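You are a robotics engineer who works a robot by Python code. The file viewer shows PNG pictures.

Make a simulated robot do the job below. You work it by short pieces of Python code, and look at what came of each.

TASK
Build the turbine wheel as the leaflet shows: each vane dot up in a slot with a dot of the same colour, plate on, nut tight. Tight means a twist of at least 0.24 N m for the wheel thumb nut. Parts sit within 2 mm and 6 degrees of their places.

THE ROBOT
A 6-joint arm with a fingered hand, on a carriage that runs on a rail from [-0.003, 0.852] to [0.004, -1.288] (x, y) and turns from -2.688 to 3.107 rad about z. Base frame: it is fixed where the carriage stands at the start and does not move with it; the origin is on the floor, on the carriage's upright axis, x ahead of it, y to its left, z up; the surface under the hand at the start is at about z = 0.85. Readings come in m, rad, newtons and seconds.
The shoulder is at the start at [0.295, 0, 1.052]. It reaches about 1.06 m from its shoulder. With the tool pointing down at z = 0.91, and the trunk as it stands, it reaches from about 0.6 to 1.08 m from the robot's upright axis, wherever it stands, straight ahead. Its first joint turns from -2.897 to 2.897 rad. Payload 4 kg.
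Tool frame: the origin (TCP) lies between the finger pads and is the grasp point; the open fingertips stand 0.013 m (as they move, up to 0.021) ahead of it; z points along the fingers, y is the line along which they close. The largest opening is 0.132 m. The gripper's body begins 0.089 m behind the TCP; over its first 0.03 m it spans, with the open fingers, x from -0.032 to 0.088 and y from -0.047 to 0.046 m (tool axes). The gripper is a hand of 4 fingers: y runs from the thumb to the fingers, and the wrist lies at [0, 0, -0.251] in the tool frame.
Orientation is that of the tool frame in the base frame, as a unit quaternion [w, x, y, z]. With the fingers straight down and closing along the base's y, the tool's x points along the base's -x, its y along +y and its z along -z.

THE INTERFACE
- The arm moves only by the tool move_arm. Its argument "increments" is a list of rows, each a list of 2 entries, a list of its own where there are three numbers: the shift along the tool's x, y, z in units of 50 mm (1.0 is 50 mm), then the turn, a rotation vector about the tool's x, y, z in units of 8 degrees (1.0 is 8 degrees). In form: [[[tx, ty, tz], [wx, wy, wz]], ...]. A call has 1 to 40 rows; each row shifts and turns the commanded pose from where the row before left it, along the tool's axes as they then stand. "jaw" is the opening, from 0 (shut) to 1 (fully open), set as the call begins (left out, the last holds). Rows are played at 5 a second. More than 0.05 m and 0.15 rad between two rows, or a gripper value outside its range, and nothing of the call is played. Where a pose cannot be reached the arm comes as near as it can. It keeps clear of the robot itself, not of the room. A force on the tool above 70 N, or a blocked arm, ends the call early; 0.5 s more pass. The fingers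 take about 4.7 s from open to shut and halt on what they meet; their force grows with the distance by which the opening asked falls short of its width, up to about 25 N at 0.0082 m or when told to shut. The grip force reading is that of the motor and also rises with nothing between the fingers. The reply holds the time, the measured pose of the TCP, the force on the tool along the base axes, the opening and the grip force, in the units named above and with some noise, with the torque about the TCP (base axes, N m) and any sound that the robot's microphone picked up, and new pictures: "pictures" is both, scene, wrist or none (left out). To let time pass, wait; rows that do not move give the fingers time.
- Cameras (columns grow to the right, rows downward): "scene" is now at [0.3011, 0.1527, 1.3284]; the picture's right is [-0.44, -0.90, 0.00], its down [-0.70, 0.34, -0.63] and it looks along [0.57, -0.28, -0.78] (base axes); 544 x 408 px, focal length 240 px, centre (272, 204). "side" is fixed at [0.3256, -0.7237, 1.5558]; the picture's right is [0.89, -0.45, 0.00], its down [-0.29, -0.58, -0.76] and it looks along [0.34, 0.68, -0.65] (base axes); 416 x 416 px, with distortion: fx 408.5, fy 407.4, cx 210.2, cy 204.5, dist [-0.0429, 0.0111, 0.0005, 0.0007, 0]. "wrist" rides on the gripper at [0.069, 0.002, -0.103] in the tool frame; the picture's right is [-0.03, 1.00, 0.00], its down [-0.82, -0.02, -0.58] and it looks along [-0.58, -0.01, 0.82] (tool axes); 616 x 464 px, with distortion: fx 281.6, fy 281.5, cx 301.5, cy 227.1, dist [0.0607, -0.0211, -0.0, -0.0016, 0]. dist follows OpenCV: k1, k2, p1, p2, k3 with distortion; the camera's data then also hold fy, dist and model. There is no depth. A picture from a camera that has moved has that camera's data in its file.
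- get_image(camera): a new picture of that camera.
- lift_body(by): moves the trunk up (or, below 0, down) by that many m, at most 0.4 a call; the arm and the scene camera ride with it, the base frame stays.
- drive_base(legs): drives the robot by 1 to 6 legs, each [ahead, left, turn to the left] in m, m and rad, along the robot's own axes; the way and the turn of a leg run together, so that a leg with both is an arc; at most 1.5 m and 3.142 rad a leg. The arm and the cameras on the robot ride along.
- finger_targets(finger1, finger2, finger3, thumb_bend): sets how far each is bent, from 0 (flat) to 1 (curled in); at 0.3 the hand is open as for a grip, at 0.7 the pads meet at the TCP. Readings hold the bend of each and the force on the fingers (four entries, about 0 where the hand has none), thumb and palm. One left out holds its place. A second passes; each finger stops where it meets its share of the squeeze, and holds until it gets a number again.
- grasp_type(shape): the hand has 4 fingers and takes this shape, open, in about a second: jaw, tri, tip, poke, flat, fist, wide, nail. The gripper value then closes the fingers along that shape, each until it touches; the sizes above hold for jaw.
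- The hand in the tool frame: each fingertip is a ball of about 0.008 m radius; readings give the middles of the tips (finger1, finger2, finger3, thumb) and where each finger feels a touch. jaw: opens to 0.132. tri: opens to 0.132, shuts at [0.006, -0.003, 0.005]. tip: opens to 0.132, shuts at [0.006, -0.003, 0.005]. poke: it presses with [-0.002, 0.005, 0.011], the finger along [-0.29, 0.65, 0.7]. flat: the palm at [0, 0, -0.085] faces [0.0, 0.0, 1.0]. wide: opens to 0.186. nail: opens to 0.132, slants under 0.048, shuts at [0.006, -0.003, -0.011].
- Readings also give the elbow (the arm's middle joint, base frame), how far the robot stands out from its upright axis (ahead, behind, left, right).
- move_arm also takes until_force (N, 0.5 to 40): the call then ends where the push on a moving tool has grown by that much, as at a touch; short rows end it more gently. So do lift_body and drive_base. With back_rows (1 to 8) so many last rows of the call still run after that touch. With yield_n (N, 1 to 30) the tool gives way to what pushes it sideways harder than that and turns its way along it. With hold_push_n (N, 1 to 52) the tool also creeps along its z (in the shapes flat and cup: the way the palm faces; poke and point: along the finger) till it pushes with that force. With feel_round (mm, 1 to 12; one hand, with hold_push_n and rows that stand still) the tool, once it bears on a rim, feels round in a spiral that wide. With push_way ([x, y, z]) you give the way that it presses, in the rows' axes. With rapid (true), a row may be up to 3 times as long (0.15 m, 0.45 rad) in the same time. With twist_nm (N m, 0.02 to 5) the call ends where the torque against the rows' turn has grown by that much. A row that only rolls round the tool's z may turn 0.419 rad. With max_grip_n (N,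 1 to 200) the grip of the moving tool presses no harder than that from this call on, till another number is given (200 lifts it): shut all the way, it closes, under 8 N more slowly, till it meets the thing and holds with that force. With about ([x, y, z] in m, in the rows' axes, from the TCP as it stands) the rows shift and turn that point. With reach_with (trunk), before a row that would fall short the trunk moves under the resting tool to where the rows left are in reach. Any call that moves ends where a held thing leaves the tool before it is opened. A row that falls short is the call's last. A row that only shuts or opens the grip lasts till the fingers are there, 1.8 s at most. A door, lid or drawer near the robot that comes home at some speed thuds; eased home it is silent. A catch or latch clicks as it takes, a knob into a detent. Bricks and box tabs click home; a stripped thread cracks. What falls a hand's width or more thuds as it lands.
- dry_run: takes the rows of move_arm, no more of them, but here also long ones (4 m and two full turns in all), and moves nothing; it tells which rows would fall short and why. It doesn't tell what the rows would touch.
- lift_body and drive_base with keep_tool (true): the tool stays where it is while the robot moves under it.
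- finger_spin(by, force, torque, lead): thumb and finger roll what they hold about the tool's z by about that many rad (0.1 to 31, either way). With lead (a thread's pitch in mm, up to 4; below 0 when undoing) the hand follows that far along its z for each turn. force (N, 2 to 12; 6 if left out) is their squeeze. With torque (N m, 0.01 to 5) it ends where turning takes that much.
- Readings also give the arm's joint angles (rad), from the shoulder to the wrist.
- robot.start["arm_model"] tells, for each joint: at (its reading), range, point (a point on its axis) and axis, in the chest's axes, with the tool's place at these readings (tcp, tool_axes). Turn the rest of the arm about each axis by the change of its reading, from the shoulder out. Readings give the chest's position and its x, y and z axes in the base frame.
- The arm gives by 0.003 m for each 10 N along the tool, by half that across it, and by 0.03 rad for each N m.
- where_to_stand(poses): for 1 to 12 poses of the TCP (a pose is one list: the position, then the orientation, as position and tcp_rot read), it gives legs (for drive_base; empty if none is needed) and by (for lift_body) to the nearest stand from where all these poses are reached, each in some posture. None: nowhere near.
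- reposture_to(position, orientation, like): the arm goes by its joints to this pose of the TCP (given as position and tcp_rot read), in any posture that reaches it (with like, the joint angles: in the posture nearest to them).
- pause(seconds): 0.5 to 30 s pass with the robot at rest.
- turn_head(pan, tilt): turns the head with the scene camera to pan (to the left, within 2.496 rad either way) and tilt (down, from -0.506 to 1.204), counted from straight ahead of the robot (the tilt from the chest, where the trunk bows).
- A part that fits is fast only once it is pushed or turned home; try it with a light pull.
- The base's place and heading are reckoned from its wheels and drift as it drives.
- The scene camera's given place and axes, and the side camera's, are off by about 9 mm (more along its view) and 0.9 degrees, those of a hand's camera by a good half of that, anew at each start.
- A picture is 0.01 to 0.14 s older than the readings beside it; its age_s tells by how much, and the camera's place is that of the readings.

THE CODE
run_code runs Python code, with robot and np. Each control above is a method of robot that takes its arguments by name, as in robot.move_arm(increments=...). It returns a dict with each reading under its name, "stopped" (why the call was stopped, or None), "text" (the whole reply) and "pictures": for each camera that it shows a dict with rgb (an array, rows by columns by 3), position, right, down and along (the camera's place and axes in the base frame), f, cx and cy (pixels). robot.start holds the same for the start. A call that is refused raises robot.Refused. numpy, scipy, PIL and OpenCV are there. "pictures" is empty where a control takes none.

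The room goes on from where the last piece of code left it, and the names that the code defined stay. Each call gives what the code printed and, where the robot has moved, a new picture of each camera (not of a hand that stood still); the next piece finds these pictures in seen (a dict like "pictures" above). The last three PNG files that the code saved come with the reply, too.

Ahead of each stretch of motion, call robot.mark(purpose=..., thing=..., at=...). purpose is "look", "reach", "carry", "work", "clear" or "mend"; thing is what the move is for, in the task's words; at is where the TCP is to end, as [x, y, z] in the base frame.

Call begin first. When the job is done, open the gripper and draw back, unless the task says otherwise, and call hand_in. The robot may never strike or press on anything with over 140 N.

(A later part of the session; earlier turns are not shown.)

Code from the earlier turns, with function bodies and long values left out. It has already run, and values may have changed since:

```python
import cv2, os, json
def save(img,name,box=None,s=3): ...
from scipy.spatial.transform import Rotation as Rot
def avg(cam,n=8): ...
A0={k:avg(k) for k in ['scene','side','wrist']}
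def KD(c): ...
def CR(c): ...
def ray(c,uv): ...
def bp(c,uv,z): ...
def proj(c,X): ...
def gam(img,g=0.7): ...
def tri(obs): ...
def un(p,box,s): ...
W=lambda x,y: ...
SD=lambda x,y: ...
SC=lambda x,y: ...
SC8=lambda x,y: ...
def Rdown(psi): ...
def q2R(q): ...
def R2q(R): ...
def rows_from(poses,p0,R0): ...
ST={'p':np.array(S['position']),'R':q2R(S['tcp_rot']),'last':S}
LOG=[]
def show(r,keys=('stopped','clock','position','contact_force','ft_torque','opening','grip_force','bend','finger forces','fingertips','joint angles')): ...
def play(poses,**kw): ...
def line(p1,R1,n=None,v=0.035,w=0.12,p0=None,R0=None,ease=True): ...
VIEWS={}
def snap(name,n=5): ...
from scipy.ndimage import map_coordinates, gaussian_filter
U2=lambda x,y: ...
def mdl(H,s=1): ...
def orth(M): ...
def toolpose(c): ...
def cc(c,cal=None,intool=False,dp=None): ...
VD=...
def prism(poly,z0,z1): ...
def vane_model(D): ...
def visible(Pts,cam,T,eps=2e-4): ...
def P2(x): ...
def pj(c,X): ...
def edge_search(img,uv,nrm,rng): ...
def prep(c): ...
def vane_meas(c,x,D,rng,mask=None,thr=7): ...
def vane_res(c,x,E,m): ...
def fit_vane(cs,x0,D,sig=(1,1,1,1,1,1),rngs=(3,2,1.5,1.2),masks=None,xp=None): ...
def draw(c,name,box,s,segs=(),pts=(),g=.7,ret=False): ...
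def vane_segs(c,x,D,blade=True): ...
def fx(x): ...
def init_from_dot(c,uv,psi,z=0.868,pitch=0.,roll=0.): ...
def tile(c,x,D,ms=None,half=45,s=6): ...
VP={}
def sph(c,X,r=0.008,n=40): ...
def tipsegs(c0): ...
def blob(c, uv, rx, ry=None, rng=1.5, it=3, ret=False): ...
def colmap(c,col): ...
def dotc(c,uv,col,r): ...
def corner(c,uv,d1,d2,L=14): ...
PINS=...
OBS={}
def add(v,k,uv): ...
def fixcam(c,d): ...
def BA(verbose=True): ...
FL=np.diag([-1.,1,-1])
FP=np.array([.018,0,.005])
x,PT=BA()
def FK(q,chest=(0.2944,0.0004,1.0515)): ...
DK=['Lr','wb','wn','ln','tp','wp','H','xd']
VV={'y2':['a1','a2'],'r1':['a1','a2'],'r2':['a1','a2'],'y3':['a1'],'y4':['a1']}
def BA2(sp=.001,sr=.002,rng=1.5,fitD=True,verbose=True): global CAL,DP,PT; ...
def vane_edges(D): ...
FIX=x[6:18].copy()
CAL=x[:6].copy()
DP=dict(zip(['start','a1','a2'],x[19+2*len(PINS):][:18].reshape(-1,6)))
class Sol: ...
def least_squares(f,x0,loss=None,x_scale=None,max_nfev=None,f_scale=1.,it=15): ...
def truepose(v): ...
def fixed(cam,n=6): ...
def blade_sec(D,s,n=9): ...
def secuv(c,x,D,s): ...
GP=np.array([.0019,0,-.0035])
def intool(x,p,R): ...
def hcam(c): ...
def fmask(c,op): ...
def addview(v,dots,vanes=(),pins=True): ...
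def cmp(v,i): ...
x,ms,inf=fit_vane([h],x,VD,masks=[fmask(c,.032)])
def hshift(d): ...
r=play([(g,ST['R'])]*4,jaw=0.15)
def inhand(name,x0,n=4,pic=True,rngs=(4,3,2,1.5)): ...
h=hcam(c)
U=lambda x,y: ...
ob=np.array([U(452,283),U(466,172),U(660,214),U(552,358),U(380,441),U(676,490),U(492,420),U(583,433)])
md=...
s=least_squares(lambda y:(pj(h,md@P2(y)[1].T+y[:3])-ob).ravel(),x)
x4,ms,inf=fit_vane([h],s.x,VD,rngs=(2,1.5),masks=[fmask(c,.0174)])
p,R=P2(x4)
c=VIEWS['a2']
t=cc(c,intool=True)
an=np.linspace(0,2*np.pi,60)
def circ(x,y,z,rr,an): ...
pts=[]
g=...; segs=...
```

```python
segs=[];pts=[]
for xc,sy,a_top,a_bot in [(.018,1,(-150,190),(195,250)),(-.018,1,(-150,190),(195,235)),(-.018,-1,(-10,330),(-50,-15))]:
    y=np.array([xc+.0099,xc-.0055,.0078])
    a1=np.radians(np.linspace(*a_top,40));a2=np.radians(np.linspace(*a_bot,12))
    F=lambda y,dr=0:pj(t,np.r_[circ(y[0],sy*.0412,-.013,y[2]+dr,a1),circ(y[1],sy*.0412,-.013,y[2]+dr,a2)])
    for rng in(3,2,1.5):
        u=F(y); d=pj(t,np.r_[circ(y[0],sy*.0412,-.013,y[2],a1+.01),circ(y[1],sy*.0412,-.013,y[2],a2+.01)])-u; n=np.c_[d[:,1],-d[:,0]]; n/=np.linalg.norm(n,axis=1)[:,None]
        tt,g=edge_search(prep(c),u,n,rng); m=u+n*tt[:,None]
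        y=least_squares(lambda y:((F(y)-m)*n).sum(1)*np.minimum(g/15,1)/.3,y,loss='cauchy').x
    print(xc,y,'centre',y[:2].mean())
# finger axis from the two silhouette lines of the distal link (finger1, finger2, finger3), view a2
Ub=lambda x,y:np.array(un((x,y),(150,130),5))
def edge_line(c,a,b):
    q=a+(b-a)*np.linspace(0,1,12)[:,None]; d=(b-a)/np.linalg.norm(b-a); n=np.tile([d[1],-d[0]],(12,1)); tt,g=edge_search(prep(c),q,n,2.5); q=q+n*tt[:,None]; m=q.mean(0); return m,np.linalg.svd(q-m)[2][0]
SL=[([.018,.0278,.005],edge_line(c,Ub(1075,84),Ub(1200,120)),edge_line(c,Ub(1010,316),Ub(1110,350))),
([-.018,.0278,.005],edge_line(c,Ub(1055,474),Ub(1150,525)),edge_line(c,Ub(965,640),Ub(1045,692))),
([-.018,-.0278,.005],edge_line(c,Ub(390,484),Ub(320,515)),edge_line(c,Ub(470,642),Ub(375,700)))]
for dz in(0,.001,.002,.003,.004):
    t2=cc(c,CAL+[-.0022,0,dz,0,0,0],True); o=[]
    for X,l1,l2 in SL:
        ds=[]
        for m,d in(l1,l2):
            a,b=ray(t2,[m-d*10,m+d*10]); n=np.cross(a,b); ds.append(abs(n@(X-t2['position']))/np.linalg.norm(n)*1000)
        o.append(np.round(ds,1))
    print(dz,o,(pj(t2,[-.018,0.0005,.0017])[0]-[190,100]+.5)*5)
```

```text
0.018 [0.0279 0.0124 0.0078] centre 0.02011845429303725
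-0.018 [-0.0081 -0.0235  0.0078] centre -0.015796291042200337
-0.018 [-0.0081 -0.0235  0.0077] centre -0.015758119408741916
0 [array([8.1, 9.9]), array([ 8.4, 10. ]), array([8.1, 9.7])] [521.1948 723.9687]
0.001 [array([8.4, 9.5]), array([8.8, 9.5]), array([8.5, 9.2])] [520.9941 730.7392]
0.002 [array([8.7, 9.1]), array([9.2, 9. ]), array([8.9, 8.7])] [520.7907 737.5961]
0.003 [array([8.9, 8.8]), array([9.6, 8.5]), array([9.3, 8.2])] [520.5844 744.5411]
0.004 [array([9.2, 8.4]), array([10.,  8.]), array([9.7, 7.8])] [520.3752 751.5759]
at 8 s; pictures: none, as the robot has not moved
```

```python
def BA2(sp=.001,sr=.0015,rng=1.5,verbose=True):
    global CAL,PT,DP
    ks=[k for k in OBS if len(OBS[k])>1]; vs=[v for v in VIEWS if any(v in OBS[k] for k in ks)]; pv=list(PINS); vk=list(VV)
    for k in ks:
        if k not in PT: PT[k]=tri([(cc(VIEWS[v]) if v in VIEWS else A0[v],uv) for v,uv in OBS[k].items()])[0]
    M={(k,v):vane_meas(cc(VIEWS[v],dp=DP.get(v)),fit_vane([cc(VIEWS[v],dp=DP.get(v))],VP[k],VD)[0],VD,rng) for k in vk for v in VV[k]}
    x0=np.r_[CAL,FIX,0.008,np.ravel([[VIEWS[v]['read']['opening']/2+.016,-.015] for v in pv]),np.ravel([DP.get(v,np.zeros(6)) for v in vs]),np.ravel([PT[k] for k in ks]),np.ravel([VP[k] for k in vk]),[VD[k]/1000 for k in DK]]
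    o1=19;o2=o1+2*len(pv);o3=o2+6*len(vs);o4=o3+3*len(ks);o5=o4+6*len(vk)
    def f(x,pr=False):
        cams={v:cc(VIEWS[v],x[:6],dp=x[o2+6*i:o2+6*i+6]) for i,v in enumerate(vs)}; cams['side']=fixcam(A0['side'],x[6:12]); cams['scene']=fixcam(A0['scene'],x[12:18]); X=x[o3:o4].reshape(-1,3)
        r=[x[:6]/([.004]*3+[.007]*3),x[6:18]/(([.008]*3+[.012]*3)*2),[(x[18]-.008)/.0001,(x[o1+2*pv.index('a2')+1]+.011)/.0002],x[o2:o3]/(([sp]*3+[sr]*3)*len(vs))]
        for v,cm in cams.items():
            ii=[i for i,k in enumerate(ks) if v in OBS[k]]; e=pj(cm,X[ii])-[OBS[ks[i]][v] for i in ii]; r.append(e.ravel()/(.15 if v in VIEWS else .35))
            if pr: print(v,len(ii),'rms',np.sqrt((e**2).mean()).round(2),{ks[i]:ee.round(1).tolist() for i,ee in zip(ii,e) if abs(ee).max()>.5})
        for i,v in enumerate(pv):
            y,z=x[o1+2*i:o1+2*i+2]; u=pj(cc(VIEWS[v],x[:6],True),[[.018+x[18],y,z],[-.018+x[18],y,z],[-.018+x[18],-y,z]])
            e=np.concatenate([a-b for a,b in zip(u,PINS[v]) if b is not None]); r.append(e/.15)
        D=dict(VD);D.update(zip(DK,x[o5:]*1000)); E=vane_edges(D)
        for i,k in enumerate(vk):
            y=x[o4+6*i:o4+6*i+6]; p,R=P2(y); r.append((p+R@[-D['xd']/1000,0,.0002]-X[ks.index(k)])/.0001)
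            for v in VV[k]: r.append(vane_res(cams[v],y,E,M[k,v])/.6)
            if pr: print(k,fx(y))
        return np.concatenate(r)
    s=least_squares(f,x0,loss='soft_l1'); x=s.x; sd=np.sqrt(np.diag(np.linalg.inv(s.jac.T@s.jac)))
    CAL=x[:6].copy(); FIX[:]=x[6:18]; PT.update(zip(ks,x[o3:o4].reshape(-1,3))); DP.update(zip(vs,x[o2:o3].reshape(-1,6))); VP.update(zip(vk,x[o4:o5].reshape(-1,6))); VD.update(zip(DK,x[o5:]*1000))
    if verbose: f(x,True); print('cal',x[:6],'sd',sd[:6],'xp',x[18]); print({k:round(float(VD[k]),2) for k in DK}); print({v:(1000*DP[v]).round(1).tolist() for v in vs})
BA2()
for i,v in enumerate(['a1','a2','a3']): cmp(v,i)
robot.mark(purpose='mend',thing='first red-dot vane',at=ST['p'].tolist())
r=play([(ST['p'],ST['R'])]*3,jaw=0.30); show(r)
```

```text
start 14 rms 0.12 {}
a1 8 rms 0.07 {}
a2 5 rms 0.12 {}
a3 4 rms 0.05 {}
side 21 rms 0.15 {}
scene 22 rms 0.31 {'y1': [-0.6, -0.7], 'y2': [0.6, -0.2], 'stud': [-0.2, -1.3]}
y2 [   0.7307    0.1118    0.8697 -174.5       0.3       0.8   ]
r1 [  0.8228   0.175    0.8691 -55.3      5.5    -15.    ]
r2 [ 0.8986  0.0086  0.8664 69.5     0.1    -0.1   ]
y3 [   0.7695    0.2313    0.8717 -101.       -3.3       9.4   ]
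y4 [  0.8489   0.0478   0.8662 117.6      1.4     -0.4   ]
cal [-0.0051  0.0039  0.0046 -0.0039  0.0021 -0.003 ] sd [0.0002 0.0002 0.0003 0.0012 0.0018 0.0009] xp 0.008003477824699411
{'Lr': 11.47, 'wb': 8.19, 'wn': 3.78, 'ln': 1.98, 'tp': 3.84, 'wp': 12.61, 'H': 17.03, 'xd': 6.96}
{'start': [0.6, -0.7, 0.2, -0.2, 0.3, 0.4], 'a1': [-1.1, 0.8, 0.1, -0.5, -0.1, 0.4], 'a2': [0.6, -1.4, -0.4, 0.3, 0.6, -0.6], 'a3': [-0.2, 0.8, 0.1, -0.0, -1.5, -0.3]}
a1 read [ 0.4 -0.2  0.2] [-0.3  4.5  1.4] fk [-0.1  0.3 -0.4] [-0.5  6.6  4.5] cam [ 1.2 -0.9  0. ] [-0.9  6.4  3.8] BA [ 0.1 -0.1  0.1] [-1.4  6.3  4.2]
a2 read [ 1.6 -0.2 -0.2] [ 1.9 -1.   1.4] fk [0.3 0.5 0. ] [ 2.5 -1.2 -0.3] cam [0.7 1.5 1. ] [ 0.2 -0.4 -0.2] BA [1.2 0.2 0.7] [ 0.5  0.2 -0.8]
a3 read [ 2.2 -0.3 -0.5] [ 2.8 -2.4  1.2] fk [-0.5 -0.8 -0.6] [ 2.  -0.2  0.7] cam [ 1.4 -0.7  1.1] [ 1.9 -1.6  0.8] BA [1.2 0.2 1.2] [ 1.9 -3.2  0.4]
stopped : None
clock : 10.1
position : [0.8333, 0.1601, 0.8723]
contact_force : [-0.2, -0.3, 0.5]
ft_torque : [0.0, -0.04, -0.03]
opening : 0.0397
grip_force : 0.0
bend : [0.58, 0.58, 0.58, 0.58]
finger forces : [0.0, 0.1, 0.0, 0.1, 0.0, 0.0]
fingertips : [[0.0178, 0.0275, 0.0058], [-0.0187, 0.0272, 0.0053], [-0.0177, -0.0274, 0.0048], [0.0197, -0.0276, 0.006]]
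joint angles : [-0.321, 0.738, 0.0, 1.569, -0.079, 1.075, -0.243]
psi -55.26 z axis [-0.2023 -0.1383 -0.9695]
at 10 s; pictures: scene, wrist, side
```

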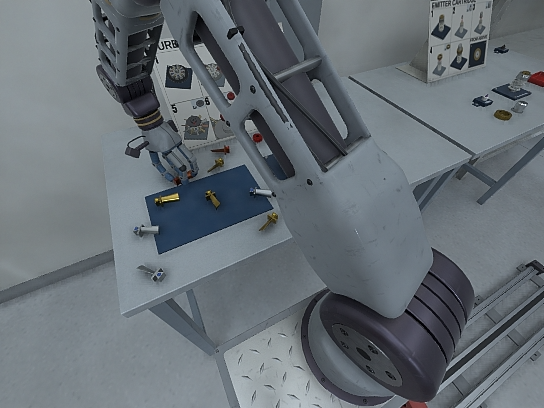

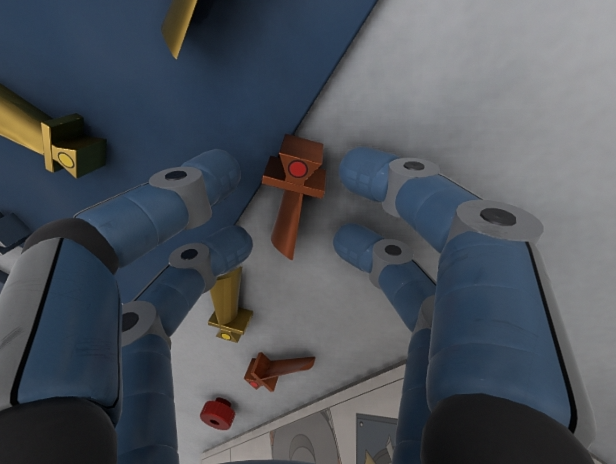

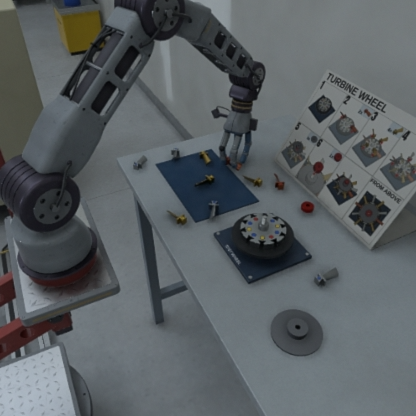

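```python
x0=x4.copy(); x0[:3]+=[.0015,-.0005,-.002]; x0[4]=np.radians(5)
XH,e=inhand('a5',x0,rngs=(5,4,3,2,1.5,1.5))
def toworld(x,p=None,R=None):
    p=ST['p'] if p is None else p; R=ST['R'] if R is None else R
    a,A=P2(x); return np.r_[p+R@FL@a,Rot.from_matrix(R@FL@A).as_euler('ZYX')]
xw=toworld(XH); print(fx(xw))
def grasp_pose(xw,roll=None,pitch=0):
    p,R=P2(xw); y=R[:,1]; xh=np.cross(y,[0,0,1]); xh/=np.linalg.norm(xh); Hh=np.c_[xh,y,np.cross(xh,y)]@Rot.from_euler('y',pitch).as_matrix()
    if roll is not None: Hh=Rot.from_euler('ZYX',[xw[3],pitch,roll]).as_matrix()
    Rt=Hh@FL; return p+R@GP-Rt@FP,Rt
g,Rt=grasp_pose(xw); print(g,[ (g+Rt@[a,b,.005])[2]-.008 for a in(.018,-.018) for b in(.0278,-.0278)])
```

```text
in hand [ -0.0135   0.0017  -0.0036 -14.9      7.3      3.7   ] n 252 rms 0.25 grip pt [ 5.98  1.52 -2.31]
[  0.8252   0.1723   0.8673 -71.4      3.4    -10.3   ]
[0.8319 0.1538 0.8687] [np.float64(0.8508171929360506), np.float64(0.860783857320026), np.float64(0.8508171929360506), np.float64(0.860783857320026)]
at 10 s; pictures: a.png
```

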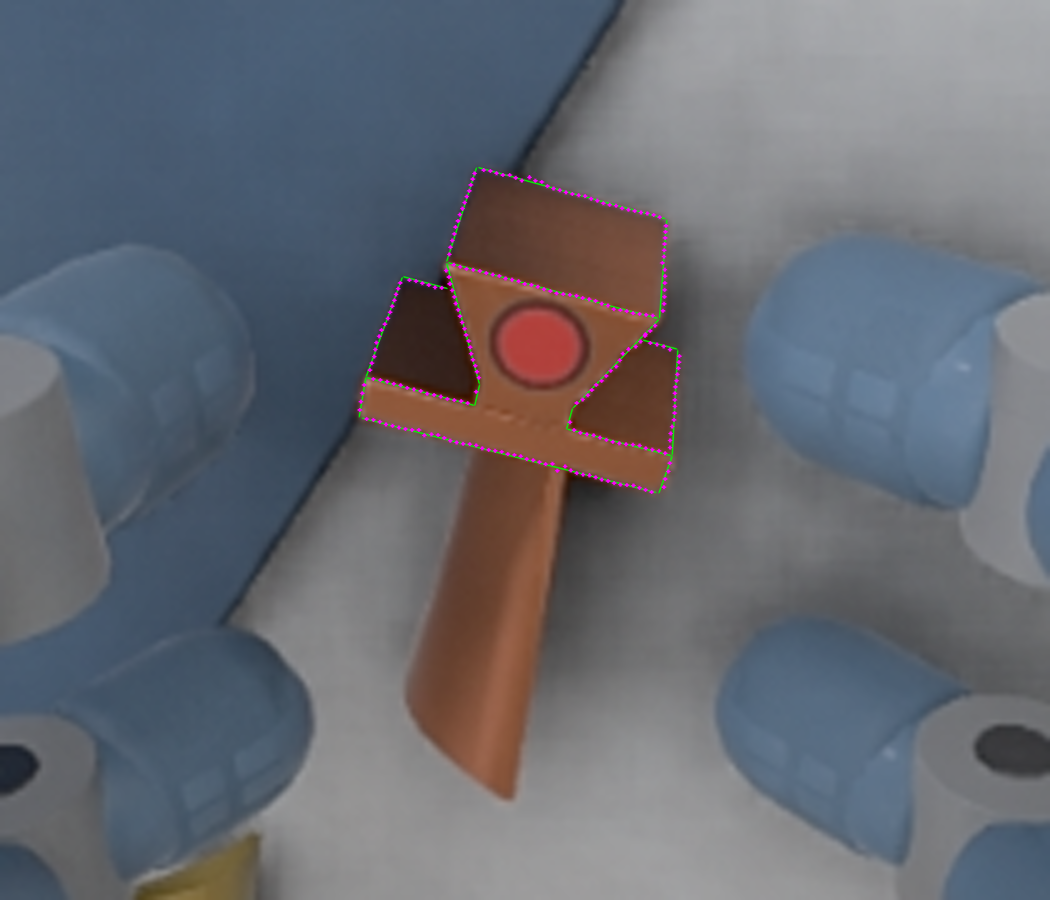

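```python
GP=np.array([.0019,0,-.003])
g,Rt=grasp_pose(xw)
robot.mark(purpose='mend',thing='first red-dot vane',at=g.tolist())
r=play(line(g,Rt,n=4),jaw=0.27); show(r)
XH,e=inhand('a6',intool(xw,ST['p'],ST['R']))
def ft(**kw):
    r=robot.finger_targets(**kw); ST['last']=r; return r
if abs(e[0])<.8 and abs(e[1])<1.5 and abs(e[2])<1.1:
    r=ft(finger1=.66,thumb_bend=.66); print(r['text']); XH,e=inhand('a7',XH)
```

```text
stopped : None
clock : 11.2
position : [0.8321, 0.153, 0.8712]
contact_force : [-0.4, -0.4, -0.1]
ft_torque : [0.02, 0.0, 0.0]
opening : 0.0353
grip_force : 0.0
bend : [0.59, 0.59, 0.59, 0.59]
finger forces : [0.0, 0.1, 0.0, 0.0, 0.0, 0.1]
fingertips : [[0.0176, 0.0262, 0.0055], [-0.0187, 0.0261, 0.0058], [-0.0179, -0.0254, 0.0059], [0.019, -0.026, 0.0051]]
joint angles : [-0.283, 0.707, 0.0, 1.63, -0.009, 0.99, -0.047]
psi -70.71 z axis [-0.173  -0.058  -0.9832]
in hand [-0.0188  0.0005 -0.0023 -0.6     4.1     0.6   ] n 253 rms 0.26 grip pt [ 0.85  0.48 -0.44]
at 11 s; pictures: scene, wrist, side, a.png
```

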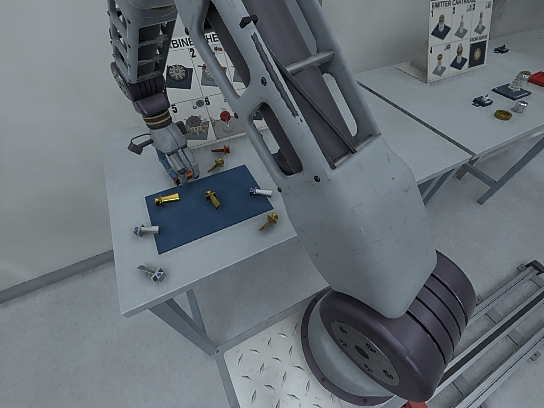

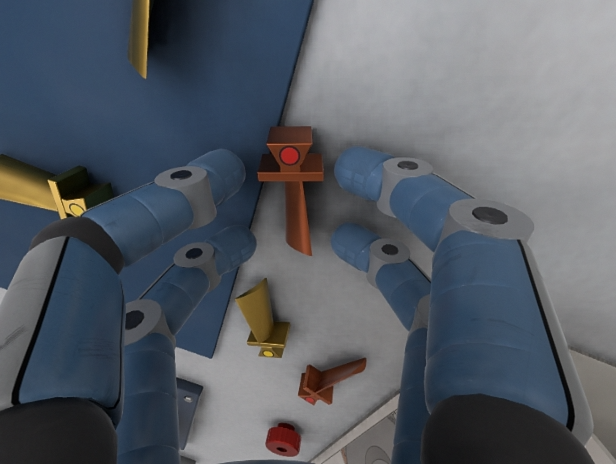

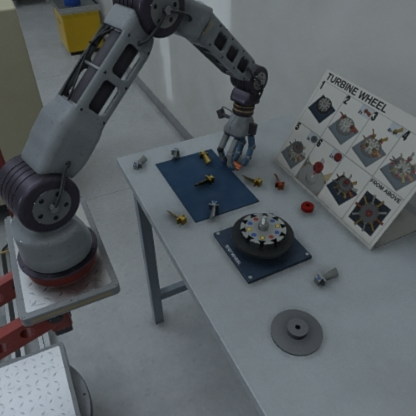

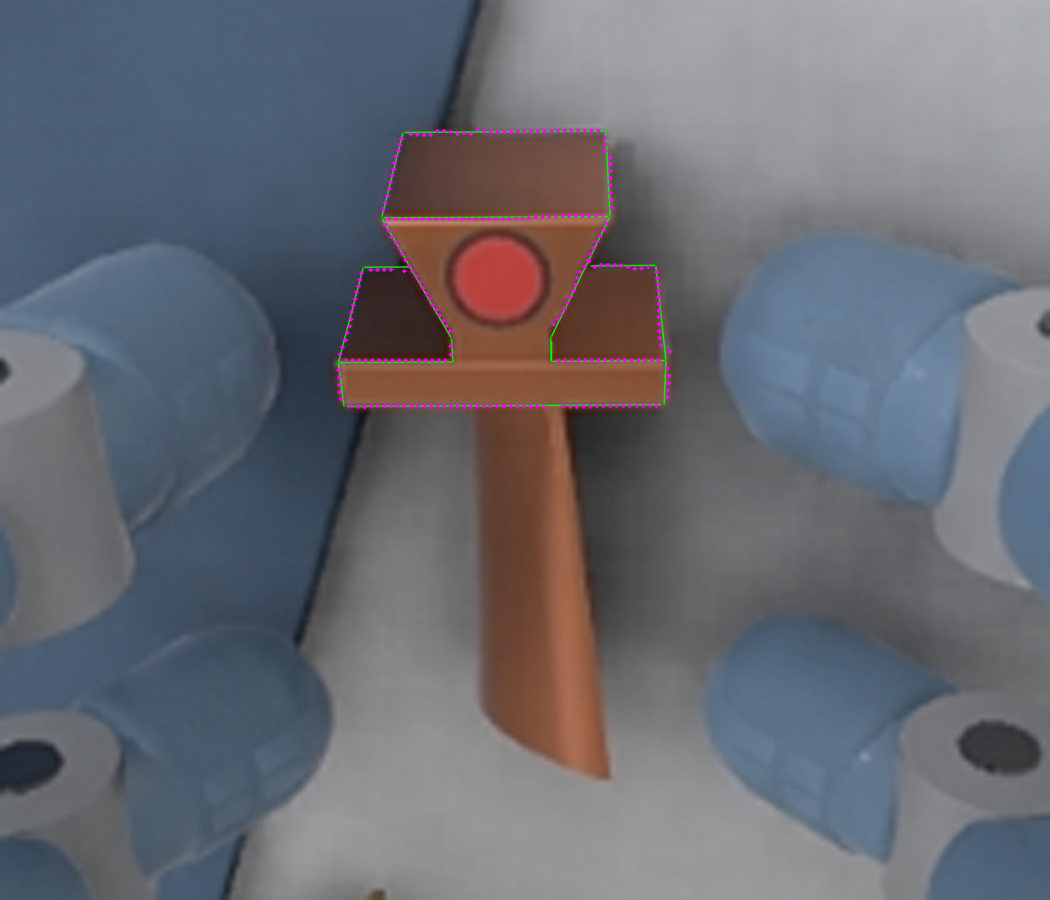

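```python
r=play([(hshift([1.2,.5,-.5]),ST['R'])]); show(r,('position','joint angles','clock'))
XH,e=inhand('a6b',XH)
if -1<e[0]<.5 and abs(e[1])<1.5 and abs(e[2])<1.1:
    r=ft(finger1=.66,thumb_bend=.66); print(r['text']); XH,e=inhand('a7',XH)
```

```text
position : [0.833, 0.1531, 0.8689]
joint angles : [-0.279, 0.709, 0.0, 1.628, -0.01, 0.988, -0.052]
clock : 11.9
psi -70.55 z axis [-0.1729 -0.0582 -0.9832]
in hand [-0.0203 -0.0002 -0.0014  0.2     3.5     0.6   ] n 258 rms 0.28 grip pt [-0.57 -0.15  0.49]
clock: 13.1
position: [0.8338, 0.1524, 0.872]
tcp_rot: [-0.055, 0.576, 0.813, -0.074]
contact_force: [-1.0, -0.2, 3.6]
mean force: [-0.53, -0.26, 2.17]
ft_torque: [0.08, -0.04, 0.0]
opening: 0.0211
grip_force: 14.4
shape: fingers
bend: [0.61, 0.59, 0.59, 0.65]
finger forces: [15.5, 0.0, 0.0, 0.0, 12.4, 0.0]
fingertips: [[0.0177, 0.0227, 0.0069], [-0.0188, 0.0259, 0.0064], [-0.0179, -0.0254, 0.0059], [0.0178, -0.0139, 0.0039]]
touch: [[0.0187, 0.0177, 0.0089], -, -, [0.0185, -0.0096, 0.0049]]
joint angles: [-0.279, 0.705, 0.0, 1.628, -0.009, 0.99, -0.054]
elbow: [0.5896, 0.0824, 1.3495]
trunk travel left (down, up): [-0.367, 0.261]
robot x, y, heading: [0.0011, -0.0011, 0.001]
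stands out: [0.935, 0.3, 1.082, 1.519]
chest position: [0.2942, 0.0004, 1.0515]
chest axes: [[1.0, 0.0, 0.0001], [0.0, 1.0, 0.0], [-0.0001, 0.0, 1.0]]
head pan, tilt: [-0.457, 0.887]
in hand [-0.0199  0.0012 -0.001   0.      4.6    -4.2   ] n 158 rms 0.37 grip pt [-0.2   1.01  0.88]
at 13 s; pictures: scene, wrist, side, a.png
```

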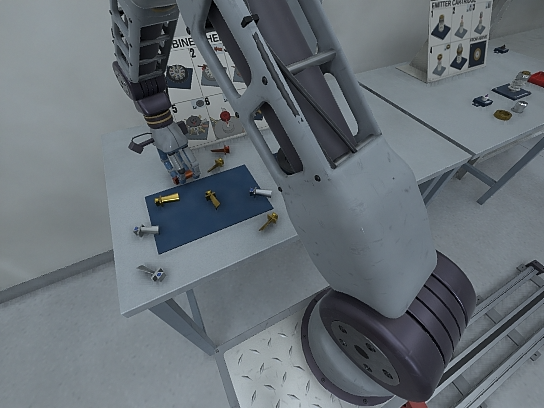

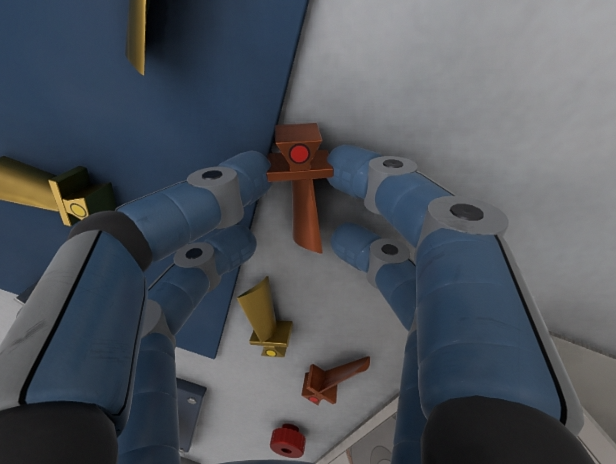

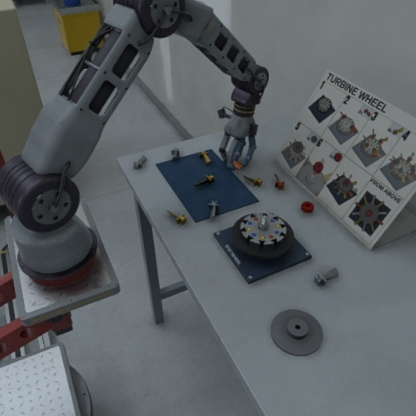

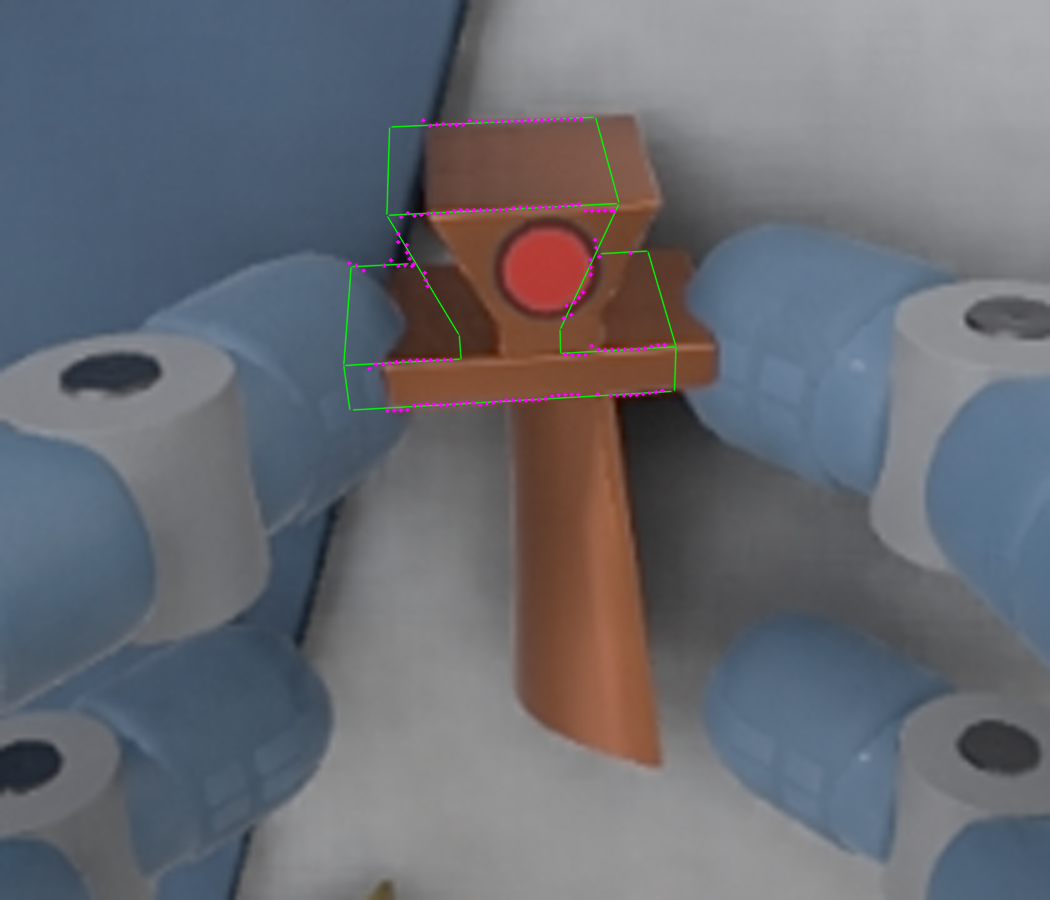

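```python
from scipy.interpolate import BSpline
def findot(c,u0,col,win=25):
    im=c['flt']; R_,G,B=im[...,0]+8,im[...,1]+8,im[...,2]+8
    m={'r':(R_/G>2.2)&(B/G>.8)&(R_>110),'b':(B-R_>70)&(B>130),'y':(G/R_>.8)&(B/G<.5)&(G>140)}[col].astype(np.float32)
    m=gaussian_filter(m,4); x0,y0=np.maximum((u0-win).astype(int),0); sub=m[y0:y0+2*win,x0:x0+2*win]; j,i=np.unravel_index(sub.argmax(),sub.shape)
    return np.array([x0+i,y0+j],float),sub.max()
def inhand(name,x0,col='r',n=4,pic=True,rngs=(4,3,2,1.5),new=True):
    c=snap(name,n) if new else VIEWS[name]; prep(c); h=hcam(c); x0=np.array(x0); op=c['read']['opening']
    if col:
        d=P2(x0)[0]+P2(x0)[1]@[-.007,0,0]; u,sc=findot(c,pj(h,d)[0],col)
        if sc>.3: x0[:3]+=bp(h,u,d[2])-d
    x,ms,inf=fit_vane([h],x0,VD,rngs=rngs,masks=[fmask(c)])
    e=1000*(P2(x)[0]+P2(x)[1]@GP-FL@FP); print('in hand',fx(x),'n',inf['n'],'rms',round(inf['rms'],2),'grip pt',e.round(2)); c['inf']=inf; c['xh']=x
    if pic: draw(h,'a.png',(190,100,400,280),4,vane_segs(h,x,VD,False),[(ms[0]['uv'],(255,0,255))])
    return x,e
def fmask(c,op=None,grow=0.):
    tips=np.array(c['read']['fingertips']); cam=hcam(c)['position']
    def m(uv,X):
        ok=np.ones(len(X),bool); d=X-cam; L=np.linalg.norm(d,axis=1); d=d/L[:,None]
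        for tp,sx,sy in zip(tips,(-1,1,1,-1),(1,1,-1,-1)):
            y=abs(tp[1]); a=np.array([sx*.018,tp[1],-.005]); b=np.array([sx*.018,sy*(.0205+.745*y),.011]); e=np.array([sx*.018,sy*(.037+.4*y),.04]); f=np.array([sx*.018,sy*.03,.09])
            for p,q,rr in((a,b,.0095),(b,e,.0105),(e,f,.013)):
                for t in np.linspace(0,1,8):
                    ce=p+(q-p)*t; s=d@(ce-cam); ok&=~((np.linalg.norm(cam+d*s[:,None]-ce,axis=1)<rr+grow)&(s<L+.001))
        return ok
    return m
XH,e=inhand('a7',XH,new=False,pic=False)
def ypr(R): return Rot.from_matrix(R@FL).as_euler('ZYX')
def unwrap_psi(psi,p):
    az=np.arctan2(p[1]-BASEY,p[0]-.2944); mid=az-np.pi/2; return mid+(psi-mid+np.pi)%(2*np.pi)-np.pi
BASEY=0.
def curve(ctrl,R1,v=.04,w=.135,r0=.0,r1=1.,n=None):
    P_=np.array([ST['p']]+[np.array(q,float) for q in ctrl]); k=min(2,len(P_)-1); kn=np.r_[[0]*k,np.linspace(0,1,len(P_)-k+1),[1]*k]
    Q=BSpline(kn,P_,k)(np.linspace(0,1,400)); sl=np.r_[0,np.cumsum(np.linalg.norm(np.diff(Q,axis=0),axis=1))]
    e0,e1=ypr(ST['R']),ypr(R1); e0[0]=unwrap_psi(e0[0],P_[0]); e1[0]=unwrap_psi(e1[0],P_[-1])
    for n in range(n or 3,120):
        s=np.arange(0,n+1)/n; sp=.25*s+.75*(3*s*s-2*s**3); u=np.clip((s-r0)/(r1-r0),0,1); u=.65*u+.35*(3*u*u-2*u**3)
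        ps=np.array([np.interp(sp*sl[-1],sl,Q[:,i]) for i in range(3)]).T; Rs=Rot.from_euler('ZYX',e0+(e1-e0)*u[:,None])
        if np.linalg.norm(np.diff(ps,axis=0),axis=1).max()<=v and (Rs[:-1].inv()*Rs[1:]).magnitude().max()<=w: break
    return [(p,R@FL) for p,R in zip(ps[1:],Rs[1:].as_matrix())]
print({k:PT[k] for k in PT if k[0] in 'hs'})
robot.mark(purpose='carry',thing='first red-dot vane',at=[0.732,-0.24,0.92])
p=ST['p']; path=curve([p+[0,0,.11],[.775,-.08,1.0]],Rdown(np.radians(-83)),r0=.15); print(len(path))
r=play(path); show(r)
XH,e=inhand('h1',XH,n=8)
```

```text
in hand [-0.02    0.0043 -0.0008  0.4     4.4    -4.2   ] n 235 rms 0.37 grip pt [-0.38  4.06  1.06]
{'s1': array([ 0.6552, -0.0906,  0.8605]), 's2': array([ 0.6559, -0.2434,  0.8599]), 'hr1': array([ 0.7316, -0.1343,  0.9114]), 'hb1': array([ 0.7124, -0.1407,  0.9113]), 'hy1': array([ 0.7006, -0.1569,  0.9116]), 'hb2': array([ 0.7006, -0.1778,  0.9117]), 'hy2': array([ 0.7127, -0.1939,  0.9113]), 'hr2': array([ 0.7319, -0.2   ,  0.9115]), 'stud': array([ 0.7315, -0.1661,  0.9441])}
11
stopped : None
clock : 15.8
position : [0.7742, -0.081, 1.0007]
contact_force : [0.7, 1.0, -0.5]
ft_torque : [0.02, -0.02, 0.01]
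opening : 0.0215
grip_force : 10.5
bend : [0.6, 0.59, 0.59, 0.65]
finger forces : [10.3, 0.0, 0.0, 0.0, 10.2, 0.0]
fingertips : [[0.0186, 0.0241, 0.0072], [-0.0188, 0.0259, 0.0064], [-0.0179, -0.0254, 0.0059], [0.0195, -0.0129, 0.0041]]
joint angles : [0.168, 0.298, 0.0, 1.918, -0.002, 0.929, -0.284]
psi -83.19 z axis [-0.0042 -0.0017 -1.    ]
in hand [-0.02    0.0063 -0.0014 -1.9     5.7    -9.5   ] n 218 rms 0.27 grip pt [-0.46  5.78  0.46]
at 16 s; pictures: scene, wrist, side, a.png
```

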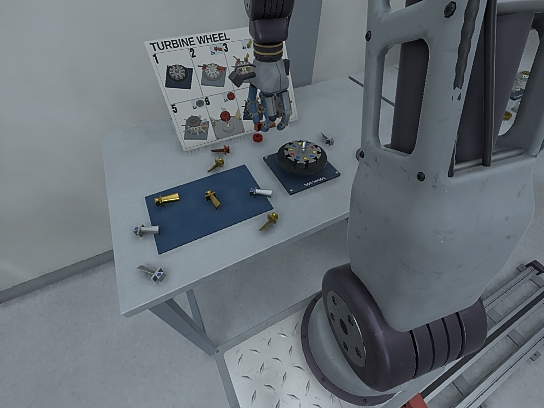

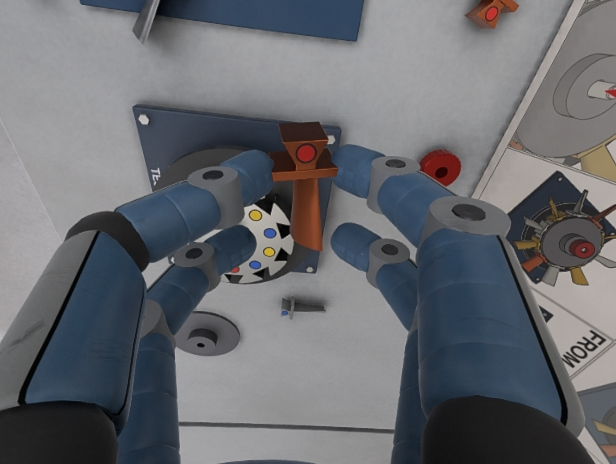

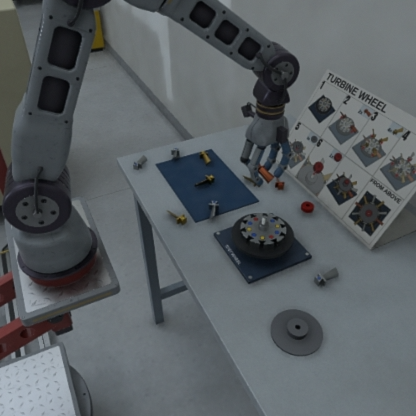

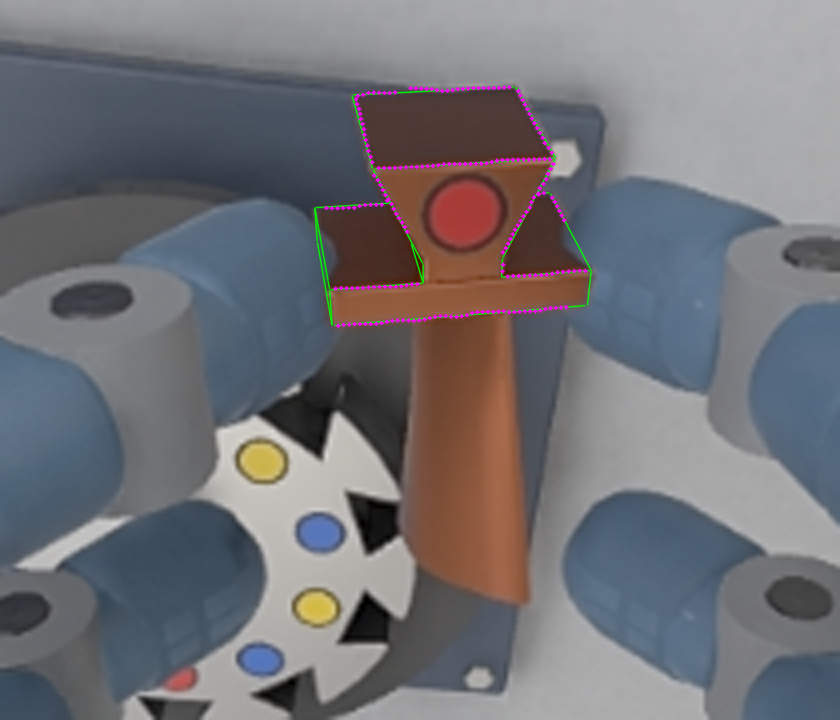

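```python
def tool_for(xw,xh):
    p,R=P2(xw); a,A=P2(xh); Hh=R@A.T; return p-Hh@a,Hh@FL
g,Rt=tool_for([0.732,-0.167-0.049,0.9115+.017+.028,np.radians(-89.7),0,0],XH); print(g)
path=curve([[g[0],g[1]+.01,1.0],g],Rt,v=.035); print(len(path))
r=play(path); show(r)
XH,e=inhand('h2',XH,n=8,pic=False)
draw(VIEWS['h2'],'a.png',(150,0,450,200),5)
```

```text
[ 0.726  -0.236   0.9589]
7
stopped : None
clock : 17.7
position : [0.7268, -0.2358, 0.9582]
contact_force : [0.0, 0.9, 0.0]
ft_torque : [0.0, -0.01, -0.02]
opening : 0.0215
grip_force : 10.6
bend : [0.6, 0.59, 0.59, 0.65]
finger forces : [10.3, 0.0, 0.0, 0.0, 10.2, 0.1]
fingertips : [[0.0186, 0.0241, 0.0072], [-0.0188, 0.0259, 0.0064], [-0.0179, -0.0254, 0.0059], [0.0195, -0.0129, 0.0041]]
joint angles : [0.499, 0.274, 0.0, 2.105, -0.012, 0.565, -0.517]
psi -88.8 z axis [ 0.169  -0.1002 -0.9805]
in hand [-0.0202  0.0064 -0.001  -1.5     6.1    -9.1   ] n 226 rms 0.33 grip pt [-0.61  5.87  0.83]
at 18 s; pictures: scene, wrist, side, a.png
```

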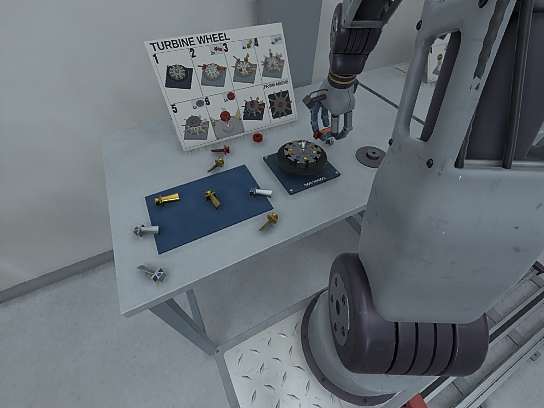

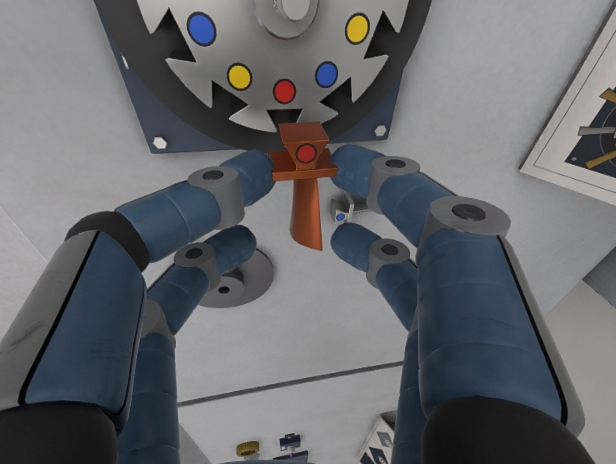

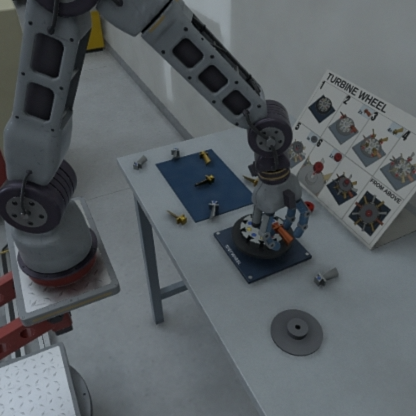

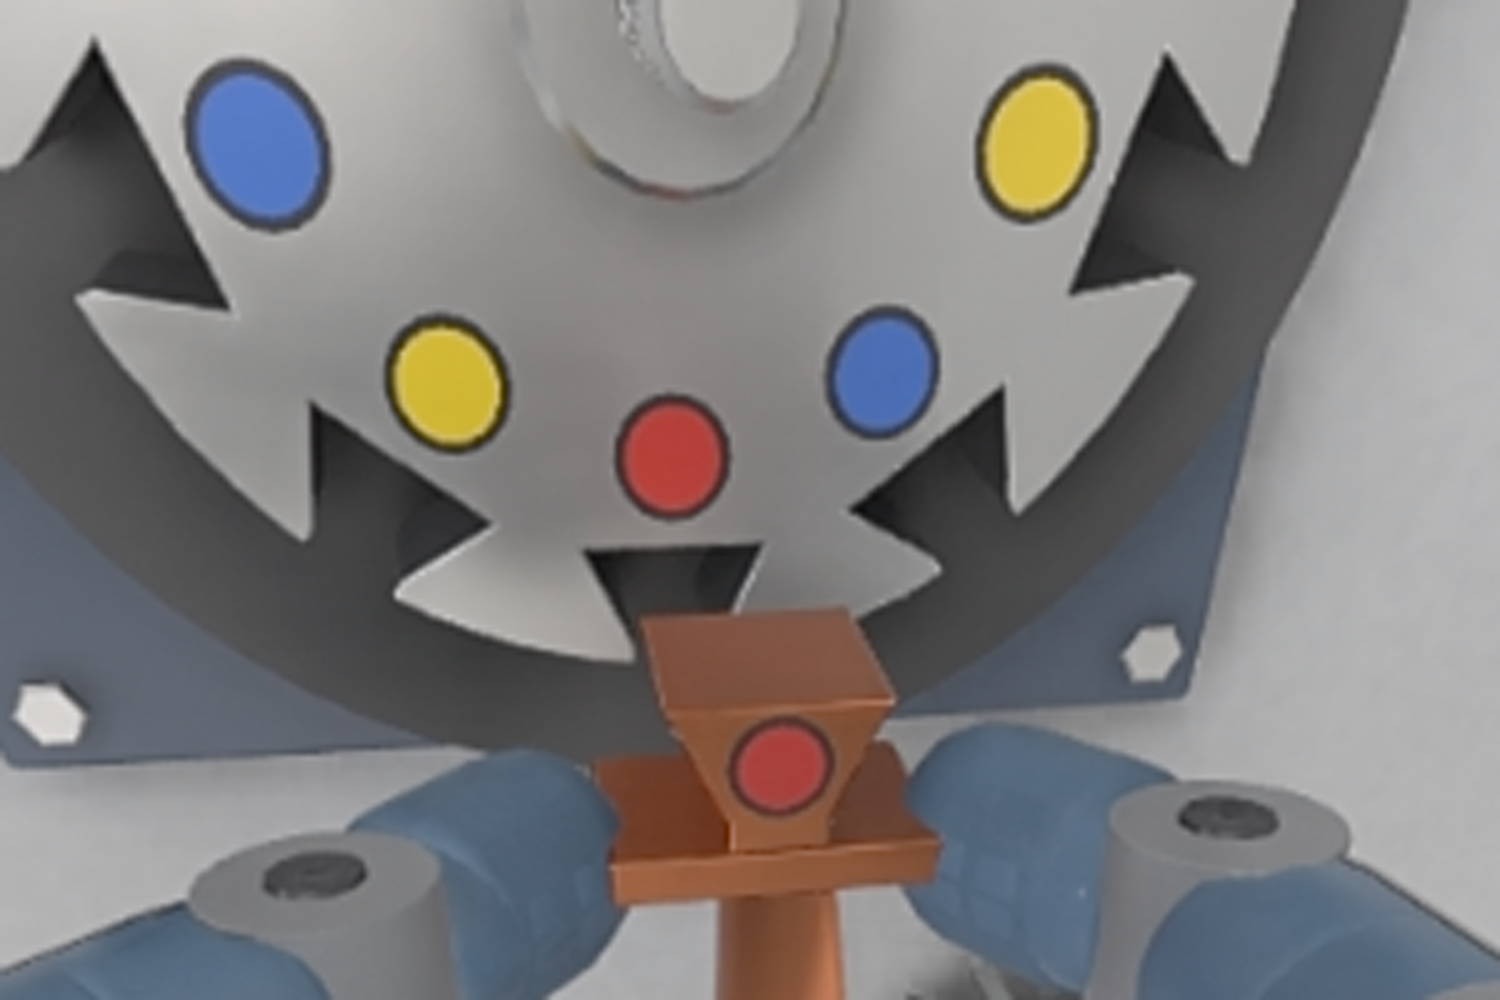

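```python
HD=dict(rd=33.,dr=5.3,Rh=51.,rb=41.,sb=9.2,sn=4.7,rn=50.); HK=list(HD); HCOL='rbybyrbyby'
def hub_pts(D,eps=0.):
    out=[];lab=[]
    t=np.linspace(0,2*np.pi,24,endpoint=False)+eps; s=np.linspace(.12,.88,12)+eps; s2=np.linspace(.18,.82,7)+eps
    a0=np.arcsin(D['sn']/D['Rh']); a=a0+(np.radians(36)-2*a0)*s
    loc=np.r_[np.c_[D['rd']+D['dr']*np.cos(t),D['dr']*np.sin(t)],np.c_[np.full(12,D['rb']),D['sb']*(2*s-1)],np.c_[D['rb']+(D['rn']-D['rb'])*s2,D['sb']+(D['sn']-D['sb'])*s2],np.c_[D['rb']+(D['rn']-D['rb'])*s2,-D['sb']-(D['sn']-D['sb'])*s2],np.c_[D['Rh']*np.cos(a),D['Rh']*np.sin(a)]]
    kind=[0]*24+[1]*12+[2]*14+[3]*12
    for k in range(10):
        c_,s_=np.cos(np.radians(36*k)),np.sin(np.radians(36*k)); out.append(np.c_[loc@[[c_,s_],[-s_,c_]],np.where(np.array(kind)==0,.15,0)]); lab+=[(k,j) for j in kind]
    return np.vstack(out)/1000,np.array(lab)
def hub_meas(c,x,D,rng,occ=None,filled=()):
    p,R=P2(x); X,lab=hub_pts(D); X=X@R.T+p; uv=pj(c,X); tg=pj(c,hub_pts(D,.003)[0]@R.T+p)-uv; tg/=np.linalg.norm(tg,axis=1)[:,None]; n=np.c_[tg[:,1],-tg[:,0]]
    ok=(uv[:,0]>5)&(uv[:,1]>5)&(uv[:,0]<610)&(uv[:,1]<458)&~(np.isin(lab[:,0],filled)&(lab[:,1]>0))&~(np.isin((lab[:,0]+1)%10,filled)&(lab[:,1]==3))
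    d=X-c['position']; d/=np.linalg.norm(d,axis=1)[:,None]
    for z,rr in [(.003,.013),(.008,.013),(.014,.006),(.02,.006),(.026,.006),(.032,.006)]:
        ce=p+R@[0,0,z]-c['position']; ok&=np.linalg.norm(ce-d*(d@ce)[:,None],axis=1)>rr
    if occ is not None: ok&=occ(uv,X)
    i=np.where(ok)[0]; t,g=edge_search(prep(c),uv[i],n[i],rng); k=g>10
    return dict(i=i[k],uv=(uv[i]+n[i]*t[:,None])[k],n=n[i][k])
def hub_res(c,x,D,m):
    p,R=P2(x); return ((pj(c,hub_pts(D)[0][m['i']]@R.T+p)-m['uv'])*m['n']).sum(1)
def occl(c0,xh=None):
    fm=fmask(c0,grow=.001); cam=hcam(c0)['position']
    def o(uv,X):
        ok=fm(uv,X)
        if xh is not None:
            p,R=P2(xh); T=vane_model(VD)[0]; im=np.zeros((464,616),np.uint8)
            for t in pj(hcam(c0),T.reshape(-1,3)@R.T+p).reshape(-1,3,2): cv2.fillConvexPoly(im,np.round(t).astype(np.int32),1)
            im=cv2.dilate(im,np.ones((7,7),np.uint8)); q=np.clip(np.round(uv).astype(int),0,[615,463]); ok&=im[q[:,1],q[:,0]]==0
        return ok
    return o
def hub_init(c0,x0,occ,win=22):
    h=hcam(c0); p,R=P2(x0); L=np.array([[HD['rd']*np.cos(a),HD['rd']*np.sin(a),0] for a in np.radians(36*np.arange(10))])/1000; X=L@R.T+p; uv=pj(h,X); ii=[];oo=[]
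    for k in np.where(occ(uv,X)&(uv[:,1]>16))[0]:
        u,sc=findot(c0,uv[k],HCOL[k],win)
        if sc>.4: ii.append(k); oo.append(dotc(c0,u,HCOL[k],281*.0065/((X[k]-h['position'])@h['along'])))
    return least_squares(lambda y:np.r_[(pj(h,L[ii]@P2(y)[1].T+y[:3])-oo).ravel()/.5,(y-x0)/[.01,.01,.003,.05,.005,.005]],x0,loss='cauchy').x,ii
def fit_hub(c0,x0,xh=None,filled=(),rngs=(1.5,1.2,1.),tilt=.002):
    h=hcam(c0); occ=occl(c0,xh); x,ii=hub_init(c0,np.array(x0),occ)
    for rng in rngs:
        m=hub_meas(h,x,HD,rng,occ,filled); s=least_squares(lambda y:np.r_[hub_res(h,y,HD,m)/.3,(y-x0)/[1,1,1,1,tilt,tilt]],x,loss='soft_l1'); x=s.x
    return x,m,.3*np.sqrt(np.mean(s.fun[:-6]**2))
def meanpose(c0,cmd=None):
    r=c0['read']; L=[toolpose(c0),FK(r['joint angles'],r['chest position']),(np.array(r['position']),q2R(r['tcp_rot']))]
    ps=[l[0] for l in L]+([cmd,cmd] if cmd is not None else [])
    return np.mean(ps,0),orth(sum(l[1] for l in L))
HW=np.array([0.7318,-0.167,0.9115,np.radians(-89.7),0,0])
PO={'h1':meanpose(VIEWS['h1'],LOG[-2][0]),'h2':meanpose(VIEWS['h2'],LOG[-1][0])}
c0=VIEWS['h2'];h=hcam(c0); xi,ii=hub_init(c0,intool(HW,*PO['h2']),occl(c0,XH)); print(ii,fx(toworld(xi,*PO['h2'])))
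p,R=P2(xi)
def onhub(uv,z=0):
    d=ray(h,uv)[0]@R; o=R.T@(h['position']-p); X=(o+d*(z-o[2])/d[2])*1000; k=np.round(np.degrees(np.arctan2(X[1],X[0]))/36); return Rot.from_euler('z',-36*k,degrees=True).apply(X).round(2)
for q in [(582,550),(764,541),(310,400),(493,523),(310,530),(305,544),(394,597),(403,584),(848,510),(1003,383),(1017,516),(943,571),(94,36),(231,312),(75,298)]: print(q,onhub(un(q,(150,0),5)))
```

```text
[np.int64(0), np.int64(1), np.int64(2), np.int64(8), np.int64(9)] [  0.7302  -0.1682   0.9109 -89.9      0.       0.    ]
(582, 550) [40.76 -8.83  0.  ]
(764, 541) [40.64  8.68  0.  ]
(310, 400) [40.64 -8.85  0.  ]
(493, 523) [40.69  8.77  0.  ]
(310, 530) [50.39 -4.39  0.  ]
(305, 544) [51.75 -4.24  0.  ]
(394, 597) [51.64  4.43  0.  ]
(403, 584) [50.11  4.56  0.  ]
(848, 510) [40.77 -8.81  0.  ]
(1003, 383) [40.63  8.64  0.  ]
(1017, 516) [51.85  4.24  0.  ]
(943, 571) [51.67 -4.28  0.  ]
(94, 36) [40.52 -9.11  0.  ]
(231, 312) [40.74  9.02  0.  ]
(75, 298) [51.52  4.47  0.  ]
at 18 s; pictures: none, as the robot has not moved
```

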